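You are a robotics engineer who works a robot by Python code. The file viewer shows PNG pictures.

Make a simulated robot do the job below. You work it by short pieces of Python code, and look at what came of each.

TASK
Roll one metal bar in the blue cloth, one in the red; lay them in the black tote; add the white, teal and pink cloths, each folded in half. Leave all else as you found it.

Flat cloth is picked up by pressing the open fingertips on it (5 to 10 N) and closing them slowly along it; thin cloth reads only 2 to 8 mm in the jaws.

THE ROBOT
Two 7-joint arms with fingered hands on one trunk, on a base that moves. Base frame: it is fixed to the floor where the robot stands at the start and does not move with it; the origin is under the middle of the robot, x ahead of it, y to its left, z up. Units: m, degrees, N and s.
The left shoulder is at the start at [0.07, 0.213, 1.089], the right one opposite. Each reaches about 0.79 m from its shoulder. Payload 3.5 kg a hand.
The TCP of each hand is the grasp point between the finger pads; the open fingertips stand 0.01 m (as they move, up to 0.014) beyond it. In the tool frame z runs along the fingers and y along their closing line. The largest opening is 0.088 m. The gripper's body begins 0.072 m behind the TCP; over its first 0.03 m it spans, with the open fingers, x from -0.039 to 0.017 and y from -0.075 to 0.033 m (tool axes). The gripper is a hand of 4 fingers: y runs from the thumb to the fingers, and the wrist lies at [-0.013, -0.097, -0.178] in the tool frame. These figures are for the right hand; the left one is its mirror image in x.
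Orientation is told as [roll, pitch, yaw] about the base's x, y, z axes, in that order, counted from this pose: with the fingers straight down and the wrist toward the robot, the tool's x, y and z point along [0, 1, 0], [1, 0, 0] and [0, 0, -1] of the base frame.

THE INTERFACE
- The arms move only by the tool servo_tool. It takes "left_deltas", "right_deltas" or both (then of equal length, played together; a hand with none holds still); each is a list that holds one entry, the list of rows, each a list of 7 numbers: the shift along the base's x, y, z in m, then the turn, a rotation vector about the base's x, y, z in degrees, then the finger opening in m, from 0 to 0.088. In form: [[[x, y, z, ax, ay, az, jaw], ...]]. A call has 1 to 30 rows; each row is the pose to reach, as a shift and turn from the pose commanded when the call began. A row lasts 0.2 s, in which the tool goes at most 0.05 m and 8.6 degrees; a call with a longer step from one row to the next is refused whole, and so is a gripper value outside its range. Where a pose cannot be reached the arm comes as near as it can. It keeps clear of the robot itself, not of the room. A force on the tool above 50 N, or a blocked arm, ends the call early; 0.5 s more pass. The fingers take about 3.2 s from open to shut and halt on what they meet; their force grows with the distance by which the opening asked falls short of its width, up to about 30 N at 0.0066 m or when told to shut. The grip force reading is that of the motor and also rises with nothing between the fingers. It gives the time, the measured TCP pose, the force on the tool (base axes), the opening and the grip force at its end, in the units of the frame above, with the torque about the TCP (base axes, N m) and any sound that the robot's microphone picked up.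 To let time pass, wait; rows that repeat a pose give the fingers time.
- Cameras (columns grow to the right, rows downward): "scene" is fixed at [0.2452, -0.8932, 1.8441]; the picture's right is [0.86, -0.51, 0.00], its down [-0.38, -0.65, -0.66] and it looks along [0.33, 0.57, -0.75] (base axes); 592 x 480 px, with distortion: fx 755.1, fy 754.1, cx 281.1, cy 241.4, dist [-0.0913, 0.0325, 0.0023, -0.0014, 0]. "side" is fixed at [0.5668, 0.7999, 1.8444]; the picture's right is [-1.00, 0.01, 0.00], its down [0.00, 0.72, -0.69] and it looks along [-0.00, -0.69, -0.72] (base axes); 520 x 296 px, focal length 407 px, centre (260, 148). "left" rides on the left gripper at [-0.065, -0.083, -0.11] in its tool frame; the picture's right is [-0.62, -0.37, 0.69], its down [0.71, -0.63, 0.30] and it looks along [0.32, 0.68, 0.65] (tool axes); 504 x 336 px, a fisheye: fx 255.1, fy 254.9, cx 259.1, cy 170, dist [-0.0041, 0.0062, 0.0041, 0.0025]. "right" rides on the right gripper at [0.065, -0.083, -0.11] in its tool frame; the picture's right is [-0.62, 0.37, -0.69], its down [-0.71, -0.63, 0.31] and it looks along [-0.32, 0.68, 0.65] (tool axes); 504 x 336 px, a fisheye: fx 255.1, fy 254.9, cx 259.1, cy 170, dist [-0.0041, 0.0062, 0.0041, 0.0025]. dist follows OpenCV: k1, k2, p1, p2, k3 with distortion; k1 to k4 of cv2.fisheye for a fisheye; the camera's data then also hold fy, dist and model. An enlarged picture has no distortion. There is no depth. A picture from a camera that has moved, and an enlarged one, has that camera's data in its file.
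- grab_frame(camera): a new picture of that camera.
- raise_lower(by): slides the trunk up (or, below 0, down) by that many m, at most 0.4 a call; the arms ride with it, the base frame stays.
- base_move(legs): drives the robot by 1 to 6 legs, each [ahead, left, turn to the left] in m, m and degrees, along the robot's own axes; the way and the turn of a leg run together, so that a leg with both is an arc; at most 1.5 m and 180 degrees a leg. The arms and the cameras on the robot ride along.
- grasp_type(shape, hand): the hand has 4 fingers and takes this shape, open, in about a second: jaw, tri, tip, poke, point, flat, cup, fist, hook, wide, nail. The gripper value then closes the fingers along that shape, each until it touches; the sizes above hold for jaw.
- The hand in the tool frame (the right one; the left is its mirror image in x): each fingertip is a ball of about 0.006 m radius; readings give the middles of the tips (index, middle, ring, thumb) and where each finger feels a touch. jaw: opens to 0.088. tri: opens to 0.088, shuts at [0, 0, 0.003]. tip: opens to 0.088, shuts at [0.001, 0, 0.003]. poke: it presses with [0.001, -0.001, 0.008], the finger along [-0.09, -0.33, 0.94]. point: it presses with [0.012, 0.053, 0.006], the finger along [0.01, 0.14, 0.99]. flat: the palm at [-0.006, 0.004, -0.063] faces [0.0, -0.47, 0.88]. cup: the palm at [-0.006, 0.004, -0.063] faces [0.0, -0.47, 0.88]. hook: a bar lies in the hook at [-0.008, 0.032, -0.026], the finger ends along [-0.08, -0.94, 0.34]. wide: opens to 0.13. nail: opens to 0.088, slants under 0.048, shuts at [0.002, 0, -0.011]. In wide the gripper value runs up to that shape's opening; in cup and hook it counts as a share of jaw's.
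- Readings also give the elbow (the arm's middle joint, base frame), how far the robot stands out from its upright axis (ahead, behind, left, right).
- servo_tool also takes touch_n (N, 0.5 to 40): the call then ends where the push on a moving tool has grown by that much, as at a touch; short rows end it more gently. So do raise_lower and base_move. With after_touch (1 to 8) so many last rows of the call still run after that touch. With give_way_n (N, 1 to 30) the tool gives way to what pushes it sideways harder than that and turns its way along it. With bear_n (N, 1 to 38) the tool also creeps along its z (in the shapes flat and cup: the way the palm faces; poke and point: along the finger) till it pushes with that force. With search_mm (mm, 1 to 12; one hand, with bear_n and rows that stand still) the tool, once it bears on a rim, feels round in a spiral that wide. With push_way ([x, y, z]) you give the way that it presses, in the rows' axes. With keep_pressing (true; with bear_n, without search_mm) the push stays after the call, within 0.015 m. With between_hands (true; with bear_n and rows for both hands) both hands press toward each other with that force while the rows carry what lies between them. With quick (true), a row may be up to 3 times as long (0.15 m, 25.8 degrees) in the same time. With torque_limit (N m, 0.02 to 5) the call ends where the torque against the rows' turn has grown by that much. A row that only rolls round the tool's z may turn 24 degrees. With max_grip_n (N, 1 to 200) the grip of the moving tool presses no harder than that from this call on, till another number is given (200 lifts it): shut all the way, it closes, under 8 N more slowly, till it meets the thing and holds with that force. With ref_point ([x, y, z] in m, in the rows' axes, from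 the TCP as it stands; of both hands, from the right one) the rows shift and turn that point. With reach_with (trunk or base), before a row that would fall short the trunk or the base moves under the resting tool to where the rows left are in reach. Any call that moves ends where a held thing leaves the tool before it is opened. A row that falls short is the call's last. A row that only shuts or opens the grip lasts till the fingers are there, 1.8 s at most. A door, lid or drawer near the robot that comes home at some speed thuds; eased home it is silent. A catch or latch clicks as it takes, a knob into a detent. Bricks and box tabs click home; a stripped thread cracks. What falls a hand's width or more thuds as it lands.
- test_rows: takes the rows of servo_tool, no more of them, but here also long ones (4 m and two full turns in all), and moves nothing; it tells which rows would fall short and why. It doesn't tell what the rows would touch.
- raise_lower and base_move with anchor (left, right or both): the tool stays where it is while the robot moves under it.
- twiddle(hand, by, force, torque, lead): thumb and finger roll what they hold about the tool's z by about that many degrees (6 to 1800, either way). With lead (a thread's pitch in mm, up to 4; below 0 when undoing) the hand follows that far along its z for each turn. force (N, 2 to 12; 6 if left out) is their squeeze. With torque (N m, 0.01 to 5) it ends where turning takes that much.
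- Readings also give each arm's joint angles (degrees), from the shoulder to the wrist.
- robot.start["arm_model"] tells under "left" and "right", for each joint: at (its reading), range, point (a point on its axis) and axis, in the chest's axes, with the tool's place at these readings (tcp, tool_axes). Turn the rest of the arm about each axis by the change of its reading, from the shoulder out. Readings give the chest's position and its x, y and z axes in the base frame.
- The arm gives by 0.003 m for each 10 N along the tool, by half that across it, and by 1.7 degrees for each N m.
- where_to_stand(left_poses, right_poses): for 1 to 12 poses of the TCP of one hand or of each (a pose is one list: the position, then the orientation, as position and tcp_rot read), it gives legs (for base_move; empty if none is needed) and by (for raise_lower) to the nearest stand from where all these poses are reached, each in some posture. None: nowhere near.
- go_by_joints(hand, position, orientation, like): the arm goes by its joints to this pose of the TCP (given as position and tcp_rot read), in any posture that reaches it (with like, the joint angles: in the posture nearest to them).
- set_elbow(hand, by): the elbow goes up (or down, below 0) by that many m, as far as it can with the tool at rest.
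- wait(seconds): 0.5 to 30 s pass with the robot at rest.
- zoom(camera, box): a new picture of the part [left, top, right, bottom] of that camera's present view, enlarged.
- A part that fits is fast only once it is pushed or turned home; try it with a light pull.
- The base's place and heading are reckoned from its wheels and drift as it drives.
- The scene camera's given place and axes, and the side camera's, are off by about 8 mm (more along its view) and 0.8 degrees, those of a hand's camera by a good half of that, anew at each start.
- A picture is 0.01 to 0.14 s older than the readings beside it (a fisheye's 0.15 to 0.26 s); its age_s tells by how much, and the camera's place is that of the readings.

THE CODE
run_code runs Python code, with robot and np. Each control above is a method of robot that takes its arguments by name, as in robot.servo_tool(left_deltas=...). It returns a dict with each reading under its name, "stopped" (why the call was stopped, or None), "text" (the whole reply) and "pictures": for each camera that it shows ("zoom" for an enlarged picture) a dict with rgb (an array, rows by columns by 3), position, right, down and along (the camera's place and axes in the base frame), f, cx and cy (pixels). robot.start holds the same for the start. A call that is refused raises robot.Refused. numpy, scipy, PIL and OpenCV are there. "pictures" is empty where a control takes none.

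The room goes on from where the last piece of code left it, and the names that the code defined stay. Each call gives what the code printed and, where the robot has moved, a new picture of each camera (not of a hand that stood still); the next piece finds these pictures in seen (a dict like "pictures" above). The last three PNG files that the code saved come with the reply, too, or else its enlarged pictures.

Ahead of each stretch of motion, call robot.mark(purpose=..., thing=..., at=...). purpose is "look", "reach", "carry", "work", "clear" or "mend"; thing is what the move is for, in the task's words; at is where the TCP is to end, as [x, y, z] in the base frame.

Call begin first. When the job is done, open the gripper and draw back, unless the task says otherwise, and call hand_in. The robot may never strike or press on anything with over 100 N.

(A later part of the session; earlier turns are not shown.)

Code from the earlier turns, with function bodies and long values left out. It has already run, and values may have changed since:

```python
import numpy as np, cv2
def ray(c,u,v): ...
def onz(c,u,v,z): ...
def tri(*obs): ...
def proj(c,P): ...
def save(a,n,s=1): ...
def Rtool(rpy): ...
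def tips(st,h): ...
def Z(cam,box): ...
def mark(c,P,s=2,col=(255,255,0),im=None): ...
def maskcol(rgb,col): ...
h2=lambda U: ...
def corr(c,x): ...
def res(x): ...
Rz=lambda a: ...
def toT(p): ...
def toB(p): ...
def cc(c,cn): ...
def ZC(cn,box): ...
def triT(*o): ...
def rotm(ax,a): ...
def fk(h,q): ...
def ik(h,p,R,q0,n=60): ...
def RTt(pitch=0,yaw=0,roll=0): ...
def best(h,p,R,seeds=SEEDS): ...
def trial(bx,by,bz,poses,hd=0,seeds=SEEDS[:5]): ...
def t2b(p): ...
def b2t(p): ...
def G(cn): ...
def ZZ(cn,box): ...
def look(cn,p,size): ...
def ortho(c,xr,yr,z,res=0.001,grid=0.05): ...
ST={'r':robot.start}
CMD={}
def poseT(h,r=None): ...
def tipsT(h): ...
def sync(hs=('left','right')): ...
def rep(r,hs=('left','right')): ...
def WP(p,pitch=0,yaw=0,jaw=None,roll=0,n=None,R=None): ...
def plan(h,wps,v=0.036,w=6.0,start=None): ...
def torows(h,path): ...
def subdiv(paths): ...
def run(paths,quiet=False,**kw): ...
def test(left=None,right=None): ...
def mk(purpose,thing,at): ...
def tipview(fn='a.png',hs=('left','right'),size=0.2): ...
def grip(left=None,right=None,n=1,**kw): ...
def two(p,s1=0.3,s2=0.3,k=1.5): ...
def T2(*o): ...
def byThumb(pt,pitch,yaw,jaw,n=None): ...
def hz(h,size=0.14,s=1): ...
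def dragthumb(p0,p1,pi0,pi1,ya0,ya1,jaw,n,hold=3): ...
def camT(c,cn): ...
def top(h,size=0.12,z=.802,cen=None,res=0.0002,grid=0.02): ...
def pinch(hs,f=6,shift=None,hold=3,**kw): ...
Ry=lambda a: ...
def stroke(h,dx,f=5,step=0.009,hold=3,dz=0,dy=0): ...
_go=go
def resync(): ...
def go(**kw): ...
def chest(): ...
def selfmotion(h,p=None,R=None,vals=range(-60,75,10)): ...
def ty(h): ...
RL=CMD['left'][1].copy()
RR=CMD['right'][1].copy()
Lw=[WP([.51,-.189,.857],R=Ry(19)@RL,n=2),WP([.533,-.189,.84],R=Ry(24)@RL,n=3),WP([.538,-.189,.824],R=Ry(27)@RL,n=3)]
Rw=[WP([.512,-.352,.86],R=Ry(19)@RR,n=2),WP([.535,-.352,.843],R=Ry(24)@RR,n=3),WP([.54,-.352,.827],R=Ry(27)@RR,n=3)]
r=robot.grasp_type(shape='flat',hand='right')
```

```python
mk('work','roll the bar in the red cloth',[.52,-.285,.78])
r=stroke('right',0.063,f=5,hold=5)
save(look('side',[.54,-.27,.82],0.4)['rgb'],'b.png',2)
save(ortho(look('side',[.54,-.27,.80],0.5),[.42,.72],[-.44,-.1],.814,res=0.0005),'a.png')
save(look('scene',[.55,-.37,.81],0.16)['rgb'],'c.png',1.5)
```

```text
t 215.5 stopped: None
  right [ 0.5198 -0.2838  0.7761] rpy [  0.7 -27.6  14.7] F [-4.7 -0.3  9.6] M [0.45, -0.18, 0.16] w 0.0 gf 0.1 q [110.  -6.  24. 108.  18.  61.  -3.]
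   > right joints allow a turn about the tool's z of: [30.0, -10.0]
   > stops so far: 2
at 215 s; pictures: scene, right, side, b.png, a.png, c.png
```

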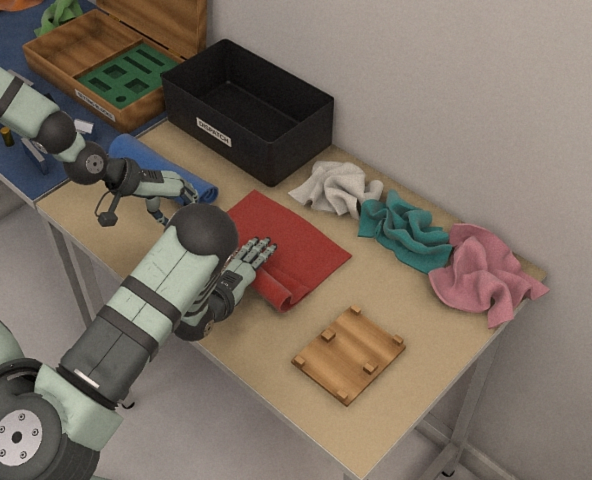

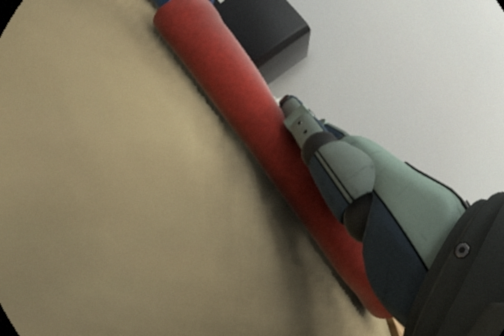

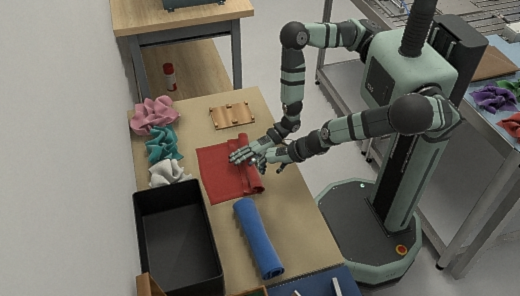

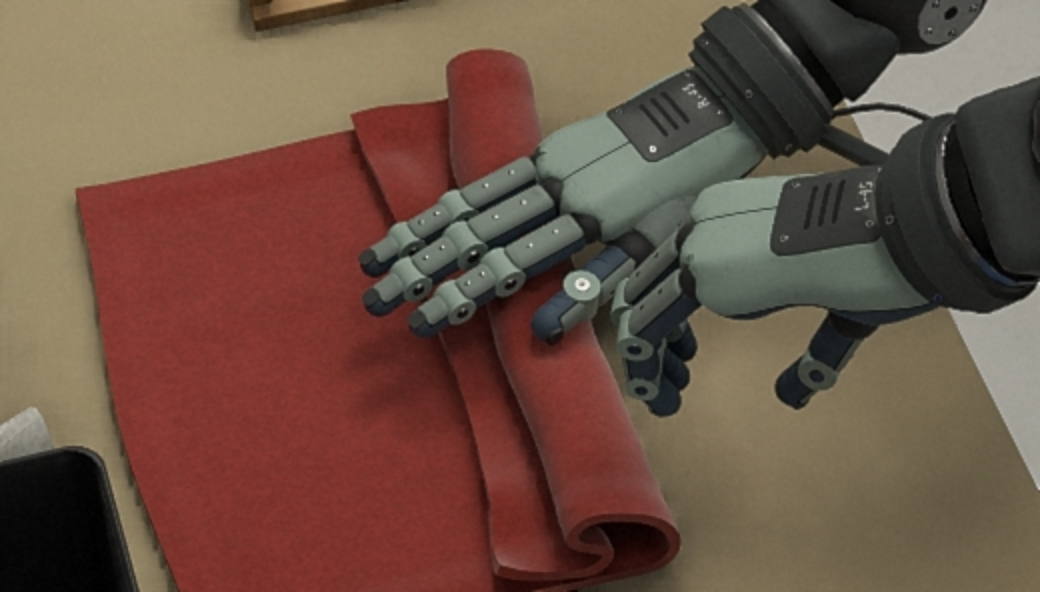

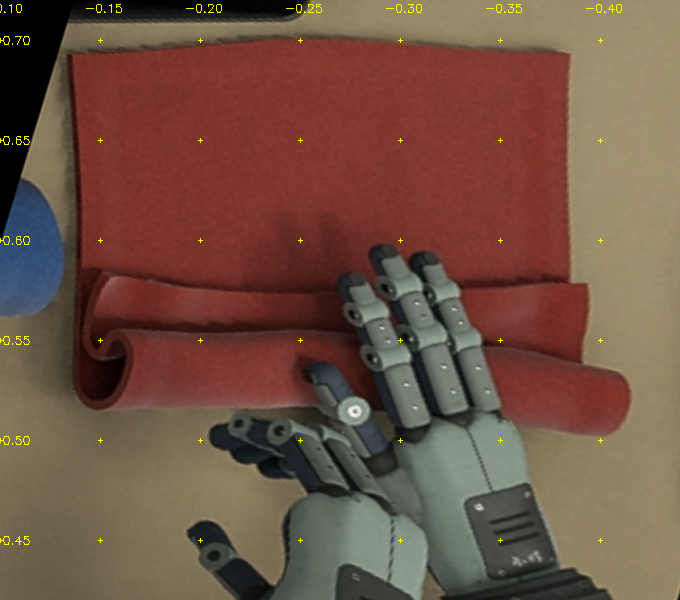

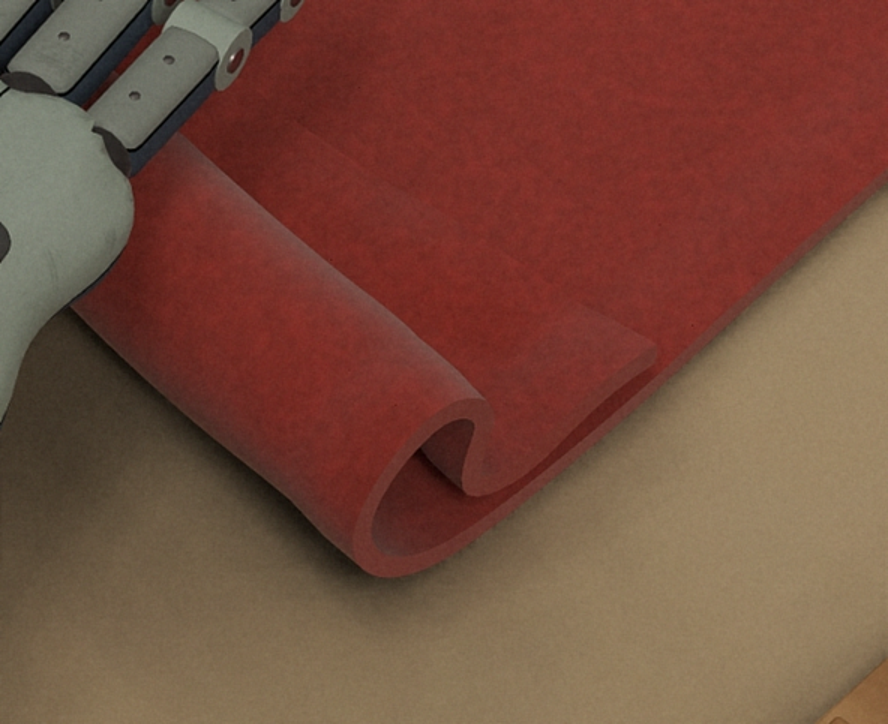

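```python
mk('work','roll the bar in the red cloth',[.612,-.286,.783])
r=stroke('right',0.094,f=6,hold=0,dz=0.006,dy=-0.004)
r=robot.grasp_type(shape='flat',hand='left');ST['r']=r;CMD['left'][2]=0.088
save(look('side',[.57,-.27,.82],0.4)['rgb'],'b.png',2)
save(ortho(look('side',[.57,-.27,.80],0.5),[.42,.72],[-.44,-.1],.818,res=0.0005),'a.png')
save(look('scene',[.57,-.37,.81],0.16)['rgb'],'c.png',1.5)
```

```text
t 218.2 stopped: None
  right [ 0.6155 -0.2883  0.7818] rpy [ -0.2 -26.7  15.1] F [-1.2  0.5  2.6] M [-0.03, 0.05, -0.05] w 0.0 gf 0.0 q [108.  -8.  17.  87.   6.  42.  -9.]
   > right joints allow a turn about the tool's z of: [70.0, -90.0]
   > stops so far: 2
at 219 s; pictures: scene, right, left, side, b.png, a.png, c.png
```

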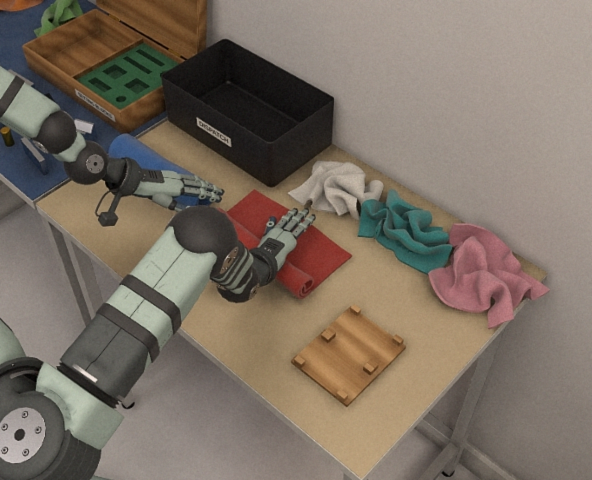

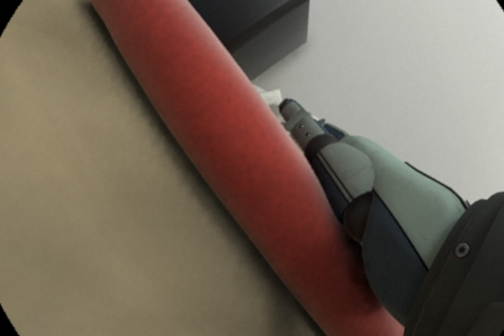

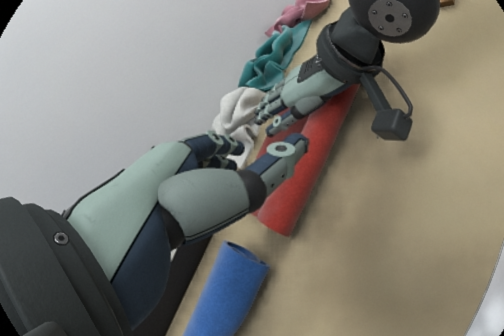

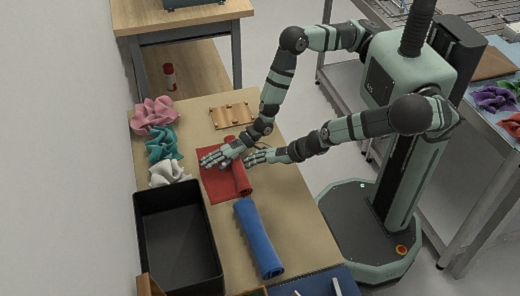

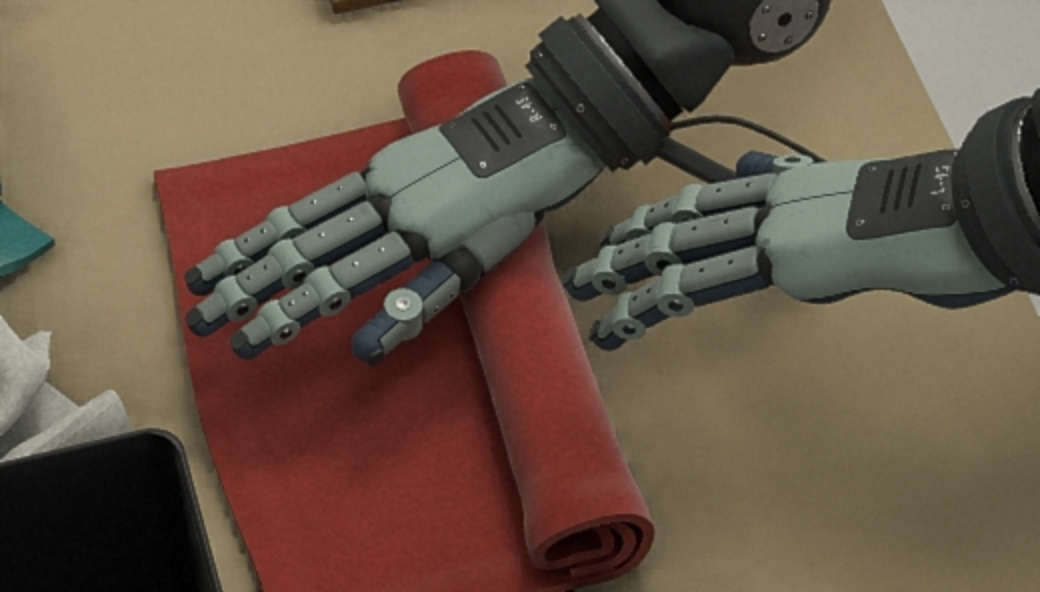

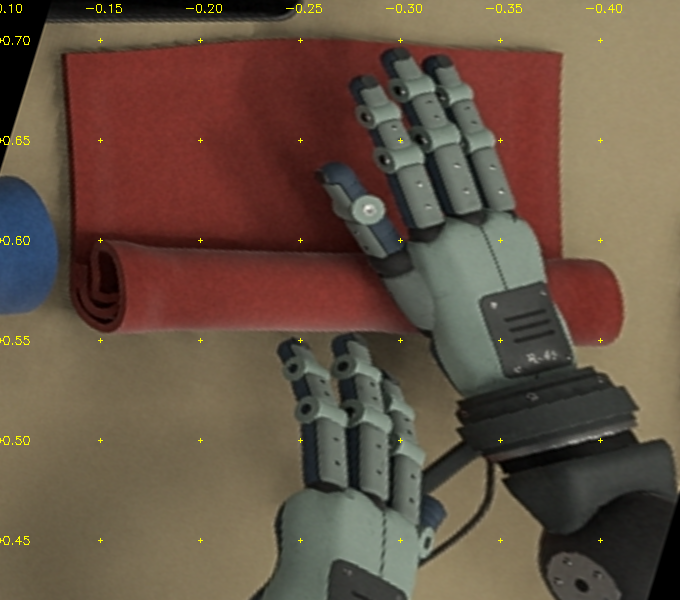

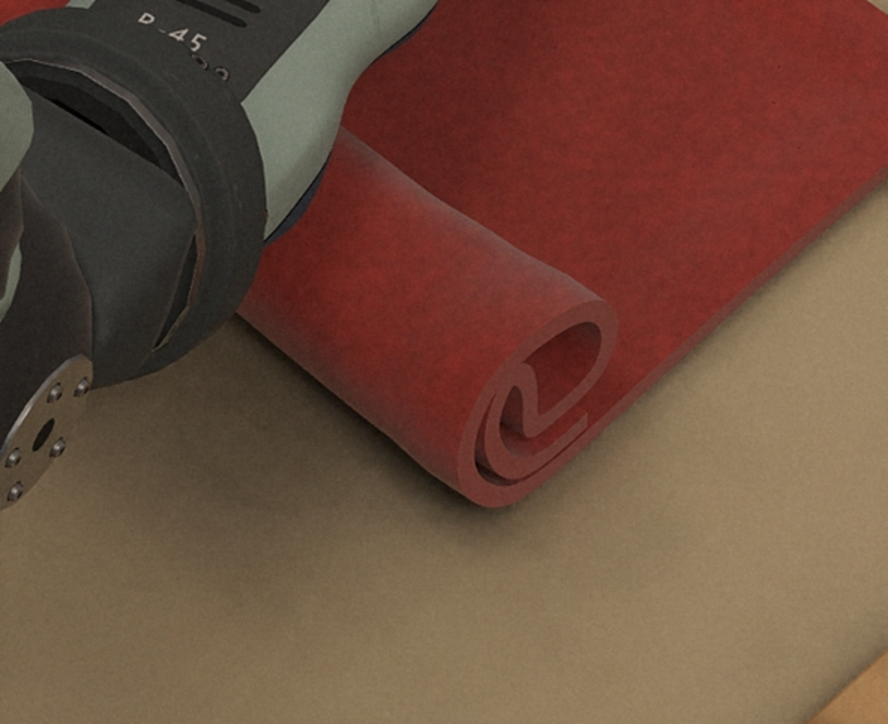

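```python
p=CMD['right'][0]
_go(right=[WP(p+[-.002,0,.02],pitch=-27,yaw=15,n=2),WP([.565,-.288,.811],pitch=-27,yaw=15,n=2),WP([.52,-.286,.80],pitch=-27,yaw=15,n=2),WP([.514,-.285,.787],pitch=-27,yaw=15,n=2)])
save(ortho(look('side',[.57,-.27,.80],0.5),[.42,.72],[-.44,-.1],.818,res=0.0005),'a.png')
selfmotion('right',vals=range(0,60,10))
```

```text
t 222.1 stopped: None
  right [ 0.5143 -0.2863  0.7851] rpy [  0.  -26.9  15. ] F [-0.2 -0.1  0.5] M [0.02, 0.0, 0.02] w 0.0 gf 0.2 q [112.  -6.  26. 110.  22.  61.   0.]
   > right joints allow a turn about the tool's z of: [30.0, -10.0]
   > stops so far: 2
[118. -43.   0. 110.  22.  53.  46.] elbow [ 0.255 -0.274  1.164] X
[118. -30.  10. 110.  23.  56.  31.] elbow [ 0.289 -0.325  1.182] X
[115. -15.  20. 110.  22.  59.  11.] elbow [ 0.32  -0.392  1.184] 
[109.   1.  30. 110.  18.  62. -12.] elbow [ 0.339 -0.464  1.165] 
[102.  13.  40. 110.  11.  63. -35.] elbow [ 0.342 -0.526  1.128] 
[ 93.  23.  50. 110.   2.  64. -57.] elbow [ 0.334 -0.57   1.085]
at 222 s; pictures: scene, right, left, side, a.png
```

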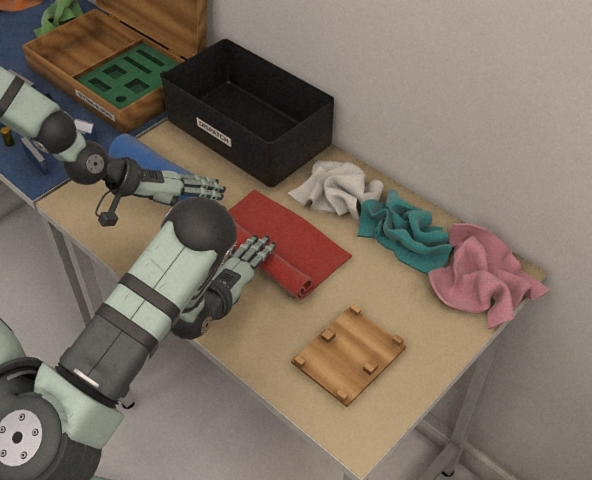

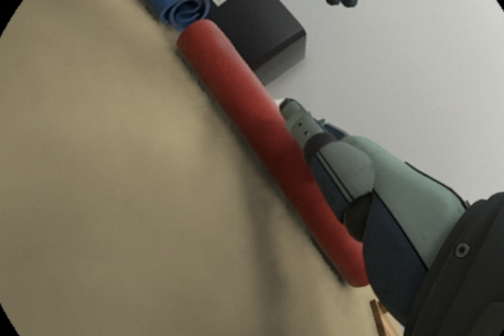

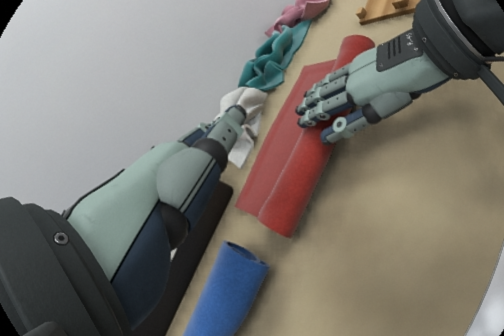

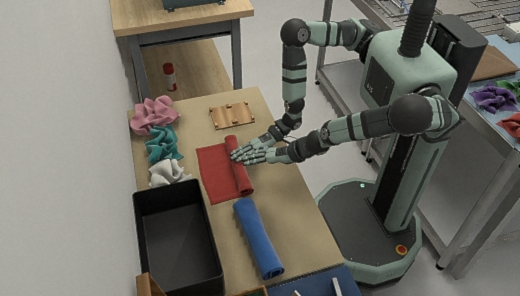

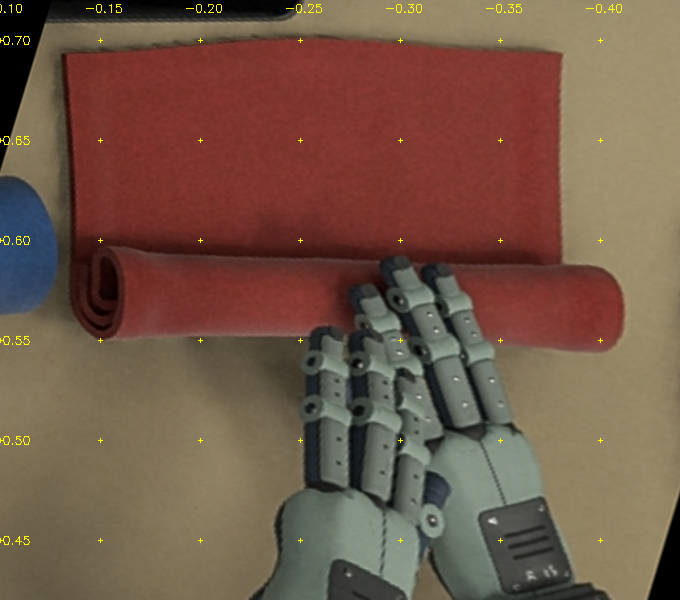

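```python
mk('work','roll the bar in the red cloth',[.684,-.293,.785])
sync(['right'])
r=stroke('right',0.17,f=5.5,hold=3,dz=0.002,dy=-0.008)
save(ortho(look('side',[.62,-.27,.80],0.5),[.48,.80],[-.44,-.1],.82,res=0.0005),'a.png')
save(look('scene',[.65,-.37,.81],0.2)['rgb'],'c.png',1.5)
```

```text
t 227.0 stopped: None
  right [ 0.6837 -0.2934  0.7814] rpy [  0.1 -26.9  15.1] F [-2.6  0.   3.5] M [-0.01, 0.04, -0.01] w 0.0 gf 0.0 q [101. -10.  11.  66.   1.  29.  -9.]
   > right joints allow a turn about the tool's z of: [50.0, -50.0]
   > stops so far: 2
at 227 s; pictures: scene, right, side, a.png, c.png
```

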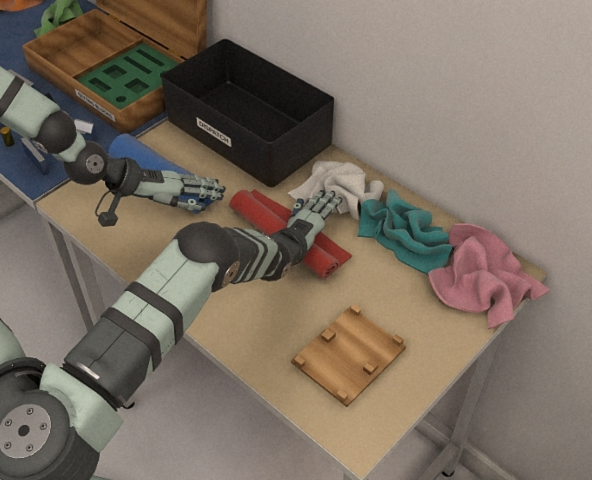

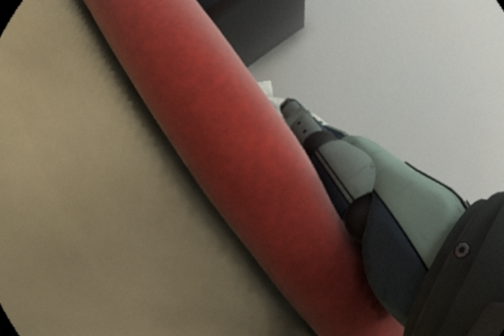

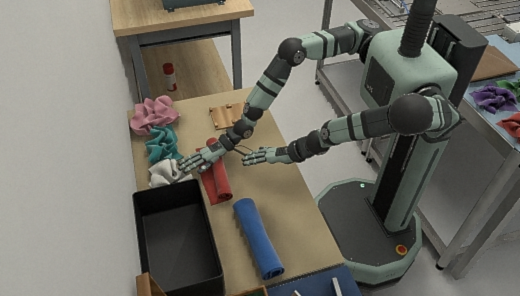

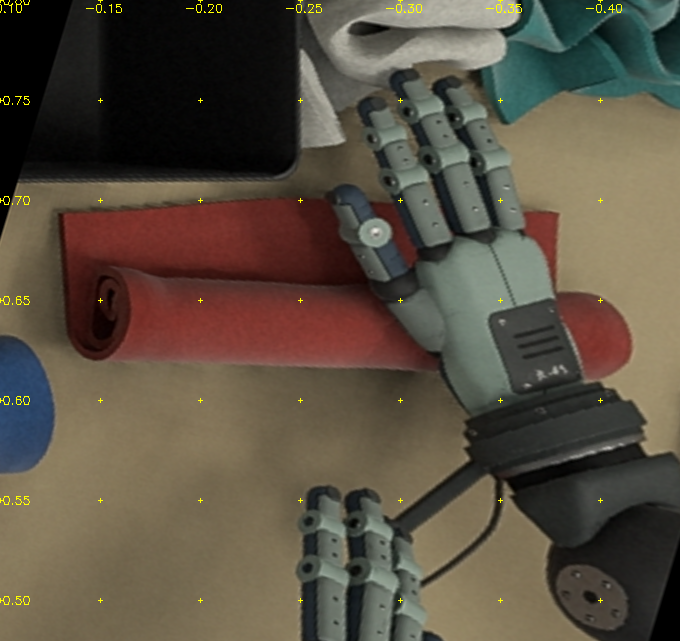

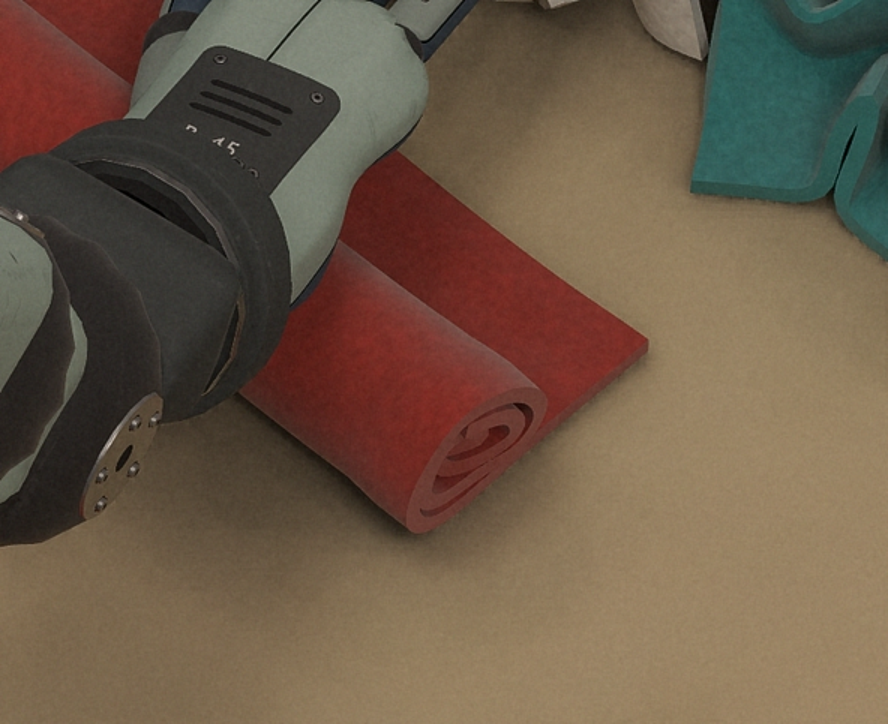

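```python
mk('reach','red roll',[.634,-.211,.821])
r=robot.grasp_type(shape='jaw',hand='left');ST['r']=r;CMD['left'][2]=0.088
Lw=[WP([.60,-.19,.895],pitch=8,yaw=-12,jaw=0.064,n=5),WP([.634,-.211,.862],pitch=13,yaw=-4,jaw=0.06,n=3),WP([.634,-.211,.822],pitch=13,yaw=-4,jaw=0.056,n=4)]
test(left=Lw)
```

```text
test 12 rows: every row is in reach
left fingertips at the last pose, as now bent (base frame): [[0.718, -0.016, 0.809], [0.714, -0.002, 0.808], [0.714, 0.013, 0.811], [0.629, -0.041, 0.828]]
at 228 s; pictures: scene, left, side
```

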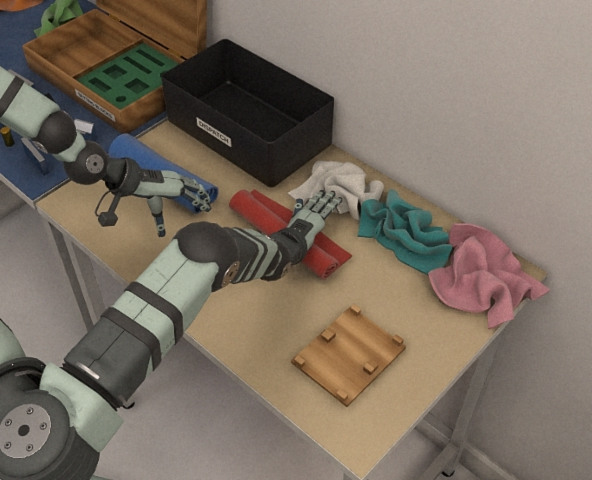

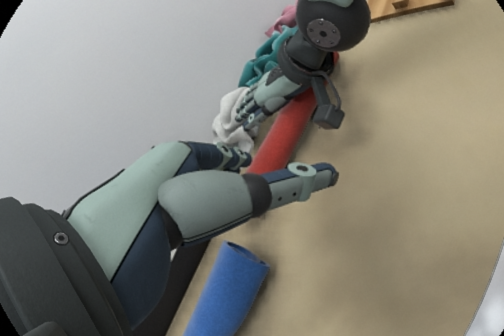

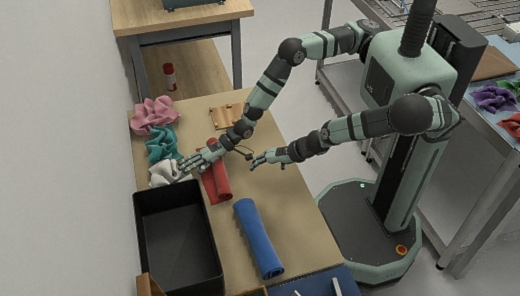

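```python
_go(left=Lw)
save(look('side',[.63,-.25,.84],0.4)['rgb'],'b.png',2)
if not ST['r']['stopped']:
    r=grip(left=0.0,max_grip_n=18);print(r['left_fingertips'])
save(look('scene',[.63,-.23,.83],0.28)['rgb'],'c.png',1.5)
```

```text
t 230.8 stopped: None
  left [ 0.6335 -0.21    0.8217] rpy [ 0.  12.9 -4. ] F [-0.3 -0.2  0.1] M [0.04, -0.04, 0.0] w 0.0569 gf 0.1 q [106.  -8.  30.  50.  32. -27. -17.]
   > left joints allow a turn about the tool's z of: [50.0, -20.0]
   > stops so far: 2
t 233.1 stopped: None
  left [ 0.6344 -0.2103  0.8236] rpy [ 0.  12.7 -4.1] F [ 1.9 -0.7  2.9] M [0.09, -0.09, -0.03] w 0.0224 gf 17.9 q [106.  -8.  30.  50.  32. -27. -17.]
   > left_mean force: [1.66, -0.04, 0.4]
   > right_mean force: [-2.15, -0.39, 3.68]
   > left joints allow a turn about the tool's z of: [50.0, -20.0]
   > stops so far: 2
[[-0.0057, 0.0166, 0.0031], [0.0086, 0.0153, 0.0033], [0.0232, 0.0135, 0.0002], [-0.0019, -0.0224, 0.0036]]
at 233 s; pictures: scene, left, side, b.png, c.png
```

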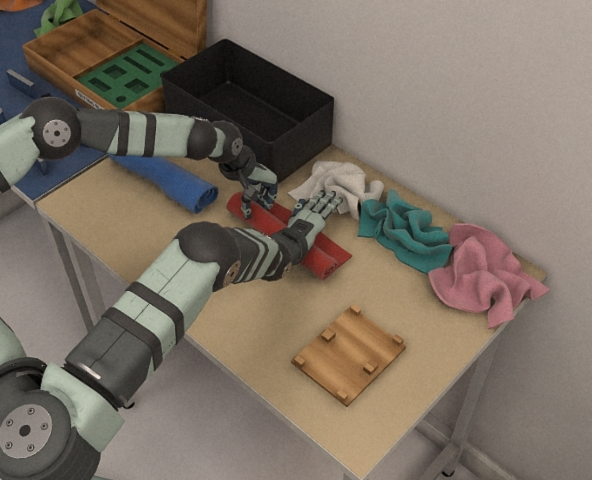

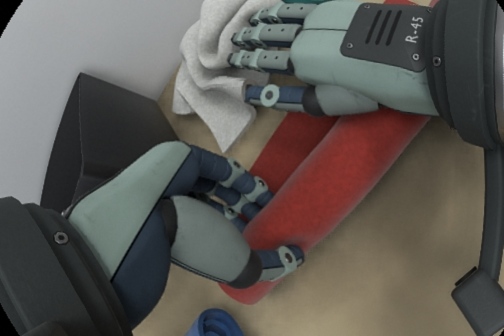

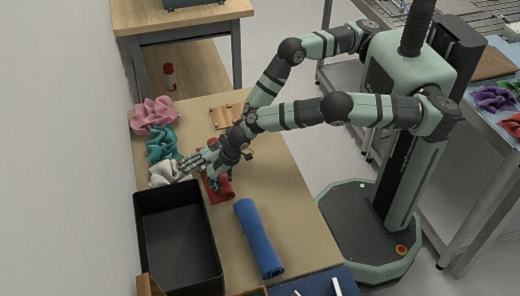

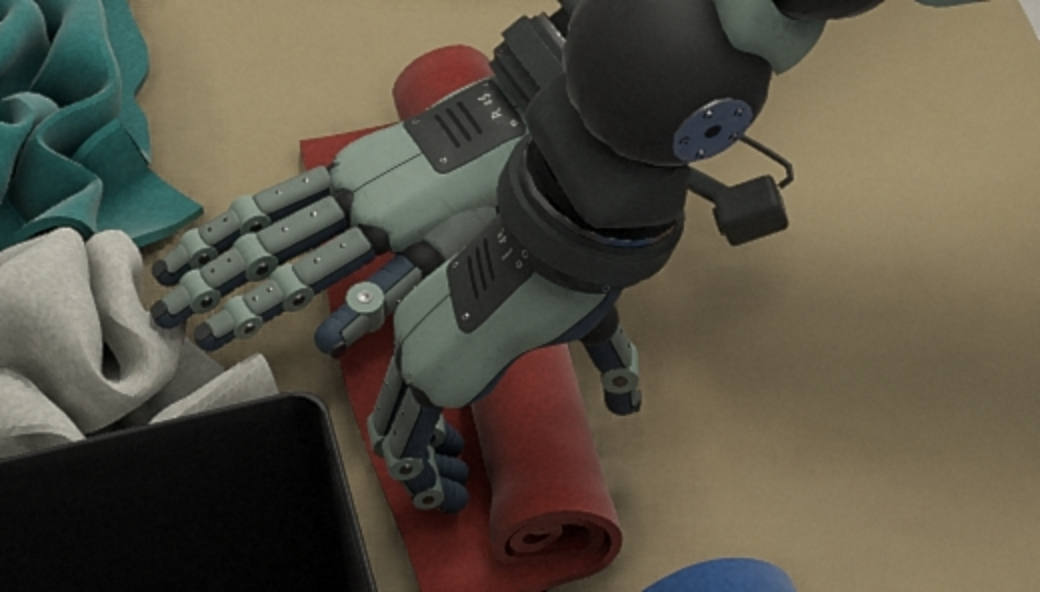

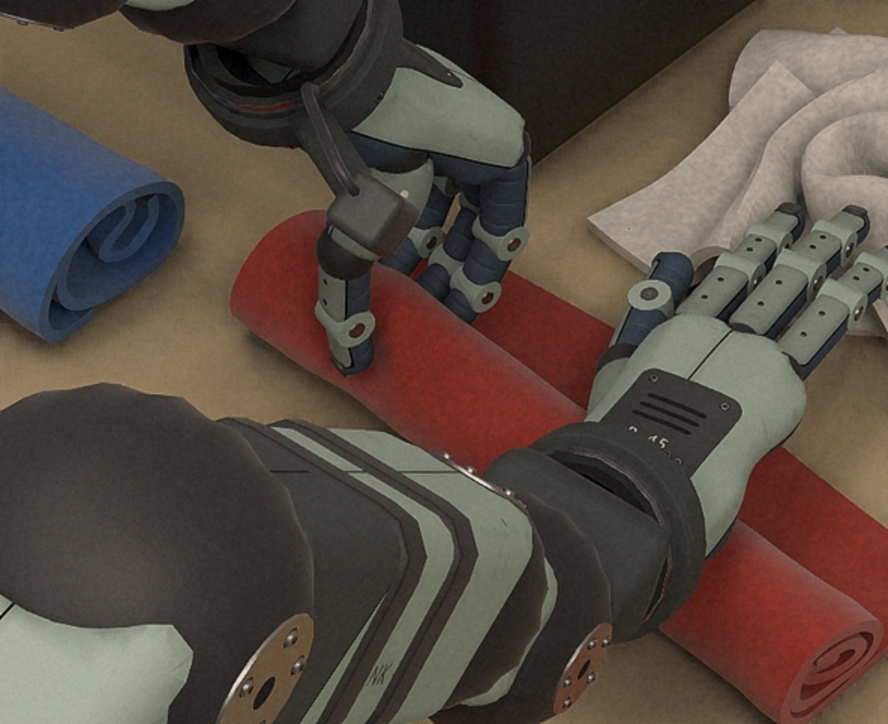

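```python
mk('carry','red roll: nearer, to make room for rolling',[.559,-.211,.822])
pl,Rl,_=CMD['left'];pr,Rr,_=CMD['right']
_go(left=[WP(pl+[-.075,0,0.001],R=Rl,n=9)],right=[WP(pr+[-.075,0,0],R=Rr,n=9)])
save(ortho(look('side',[.57,-.27,.80],0.5),[.45,.72],[-.44,-.1],.82,res=0.0005),'a.png')
save(look('scene',[.57,-.28,.82],0.34)['rgb'],'c.png',1.5)
```

```text
t 236.0 stopped: stopped in row 9 (left hand): the held thing left the tool; the commanded pose is now the measured one
  left [ 0.5615 -0.2122  0.8297] rpy [ 0.2 12.1 -4. ] F [ 0.5 -0.5  3.5] M [0.11, -0.07, 0.0] w 0.0 gf 13.0 q [117.   0.  37.  80.  36. -10. -10.]
  right [ 0.6089 -0.2947  0.7816] rpy [  0.2 -26.9  15. ] F [-1.9 -0.3  2.6] M [0.04, 0.01, 0.0] w 0.0 gf 0.1 q [110.  -9.  14.  90.   5.  44.  -6.]
   > left joints allow a turn about the tool's z of: [90.0, -50.0]
   > right joints allow a turn about the tool's z of: [50.0, -100.0]
   > stops so far: 2
   > stopped in row 9 (left hand): the held thing left the tool; the commanded pose is now the measured one
at 236 s; pictures: scene, right, left, side, a.png, c.png
```

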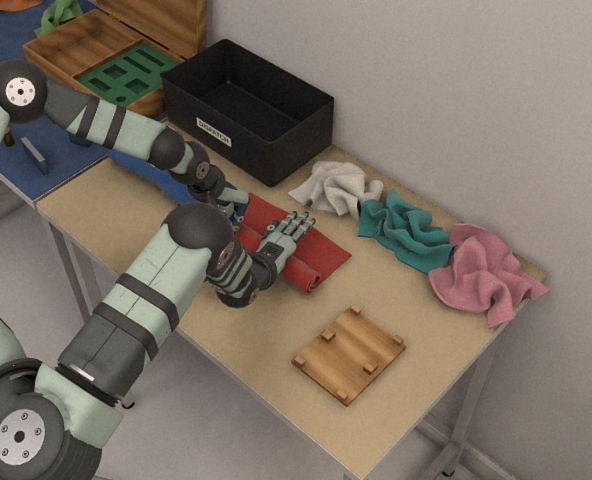

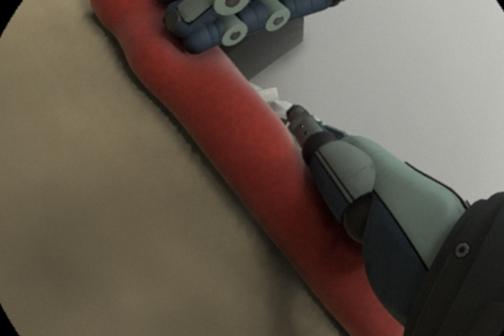

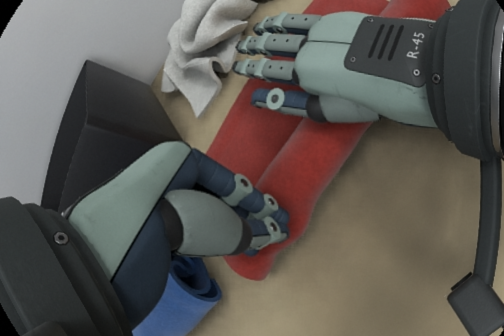

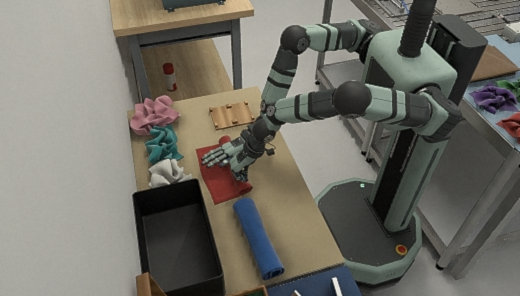

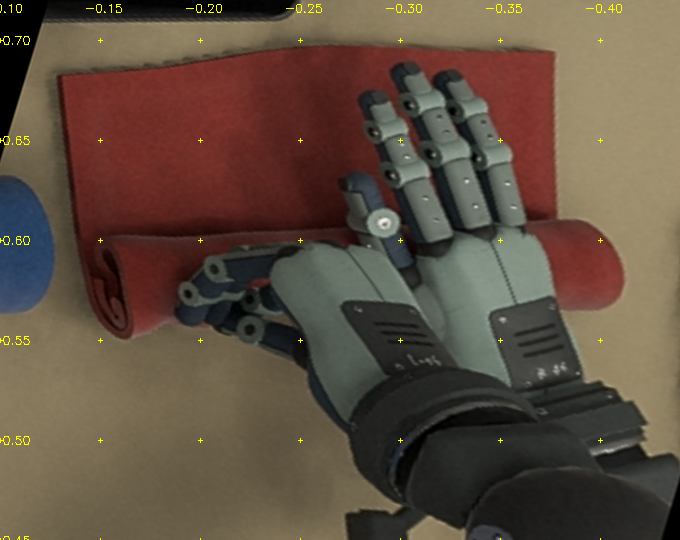

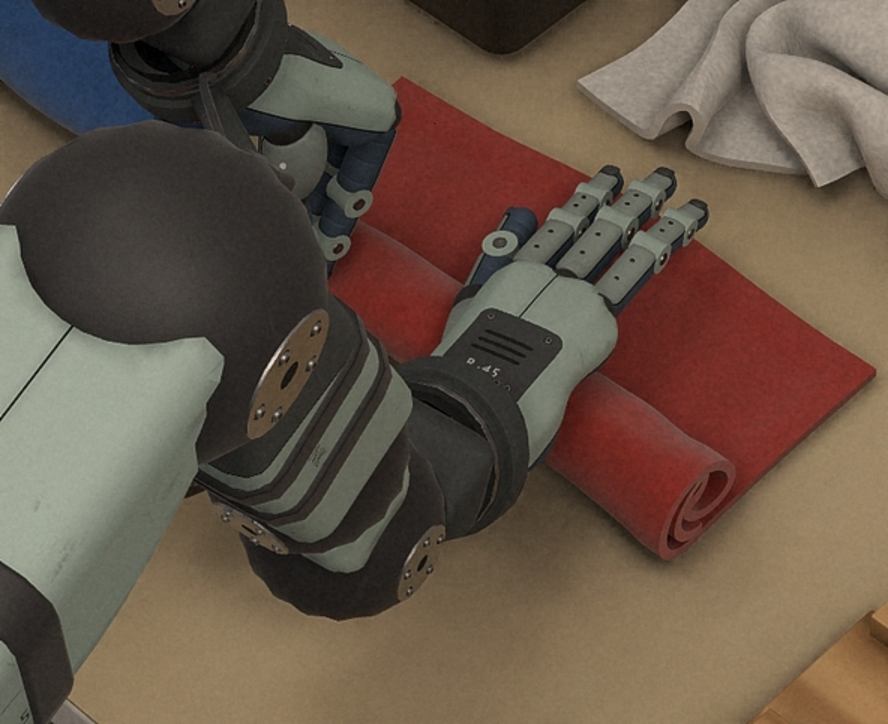

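```python
mk('mend','red roll: grip its middle',[.57,-.268,.819])
CMD['left'][2]=0.0
pr=CMD['right'][0]
_go(left=[WP([.562,-.212,.855],pitch=10,yaw=-3,jaw=0.015,n=3),WP([.566,-.235,.875],pitch=3,yaw=-1,jaw=0.056,n=7)],
    right=[WP(pr,pitch=-27,yaw=15,n=2),WP(pr+[-.004,0,.02],pitch=-27,yaw=15,n=3),WP([.52,-.40,.83],pitch=-25,yaw=15,n=5)])
save(ortho(look('side',[.57,-.27,.80],0.5),[.45,.72],[-.44,-.1],.818,res=0.0005),'a.png')
save(ortho(G('left'),[.45,.72],[-.44,-.1],.818,res=0.0005),'b.png')
save(look('side',[.57,-.27,.82],0.36)['rgb'],'c.png',2)
```

```text
t 239.0 stopped: None
  left [ 0.5654 -0.2345  0.8735] rpy [-0.2  3.4 -0.9] F [-0.6 -0.2 -0.1] M [0.04, -0.09, 0.02] w 0.0429 gf 0.0 q [124.  -1.  40.  87.  40.  -2.  -2.]
  right [ 0.5205 -0.3995  0.8287] rpy [ -0.1 -24.9  15.1] F [-0.3 -0.1  0. ] M [0.02, -0.01, 0.0] w 0.0 gf 0.0 q [125.  -4.  -4. 120. -26.  55. -24.]
   > left joints allow a turn about the tool's z of: [110.0, -40.0]
   > right joints allow a turn about the tool's z of: [0.0, -160.0]
   > stops so far: 2
at 239 s; pictures: scene, right, left, side, a.png, b.png, c.png
```

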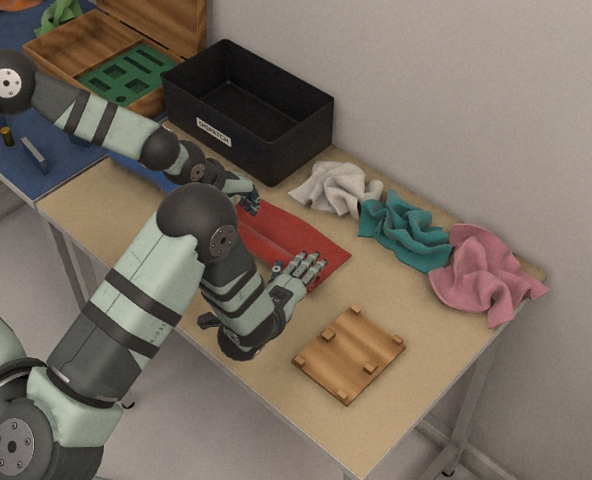

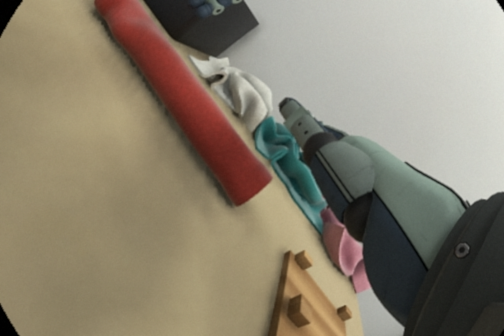

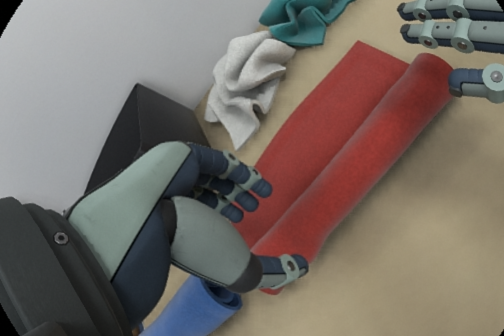

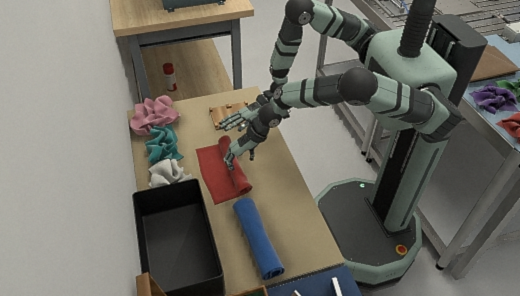

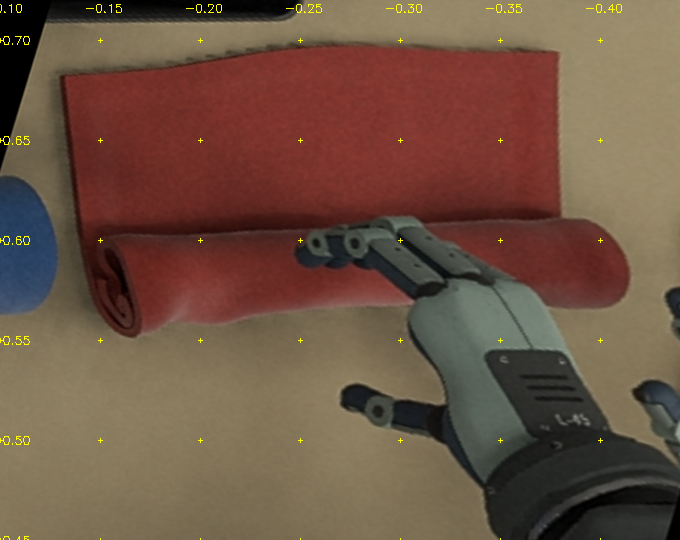

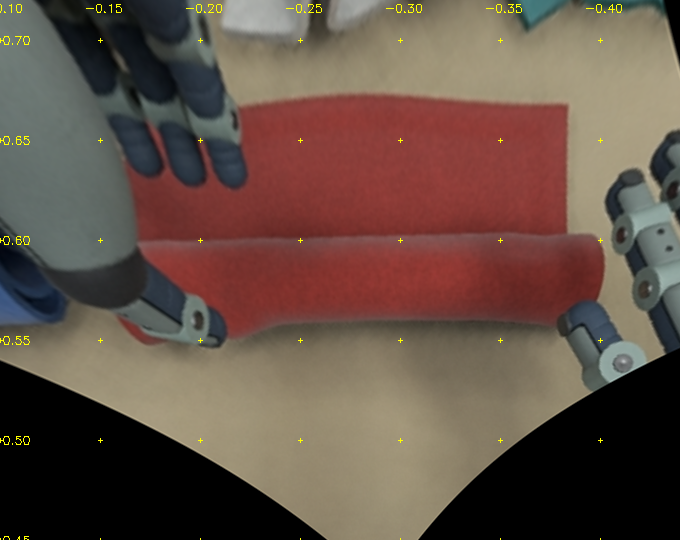

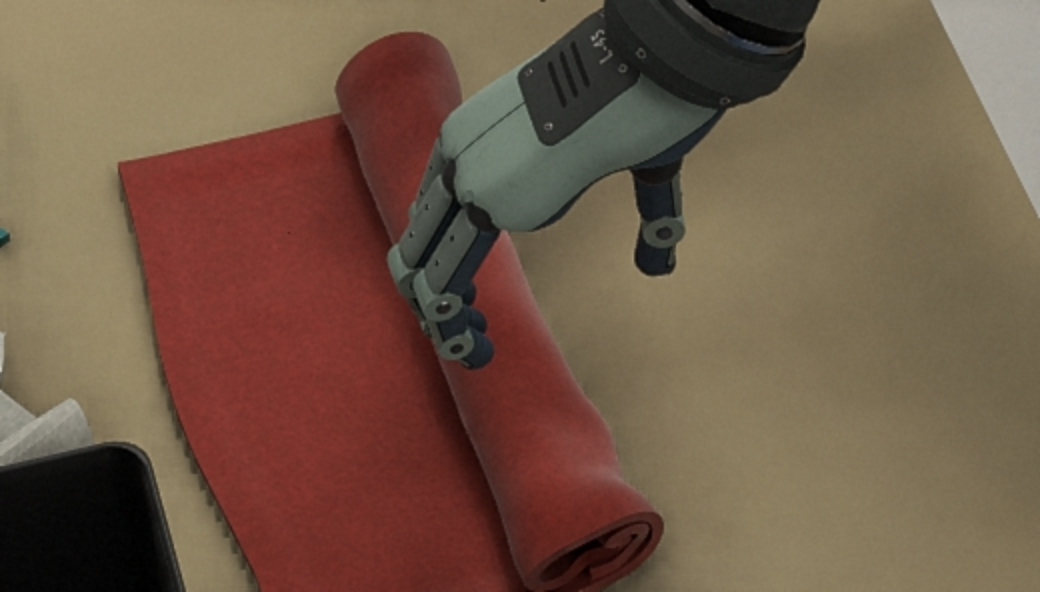

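```python
def enh(a,g=0.6):
    a=a.astype(float)/255;return (255*np.clip(a*1.3,0,1)**g).astype(np.uint8)
save(enh(look('left',[.585,-.29,.82],0.24)['rgb']),'a.png',2)
save(enh(look('right',[.585,-.30,.82],0.2)['rgb']),'b.png',2)
save(enh(look('side',[.58,-.18,.82],0.16)['rgb']),'c.png',2)
```

```text
at 239 s; pictures: a.png, b.png, c.png
```

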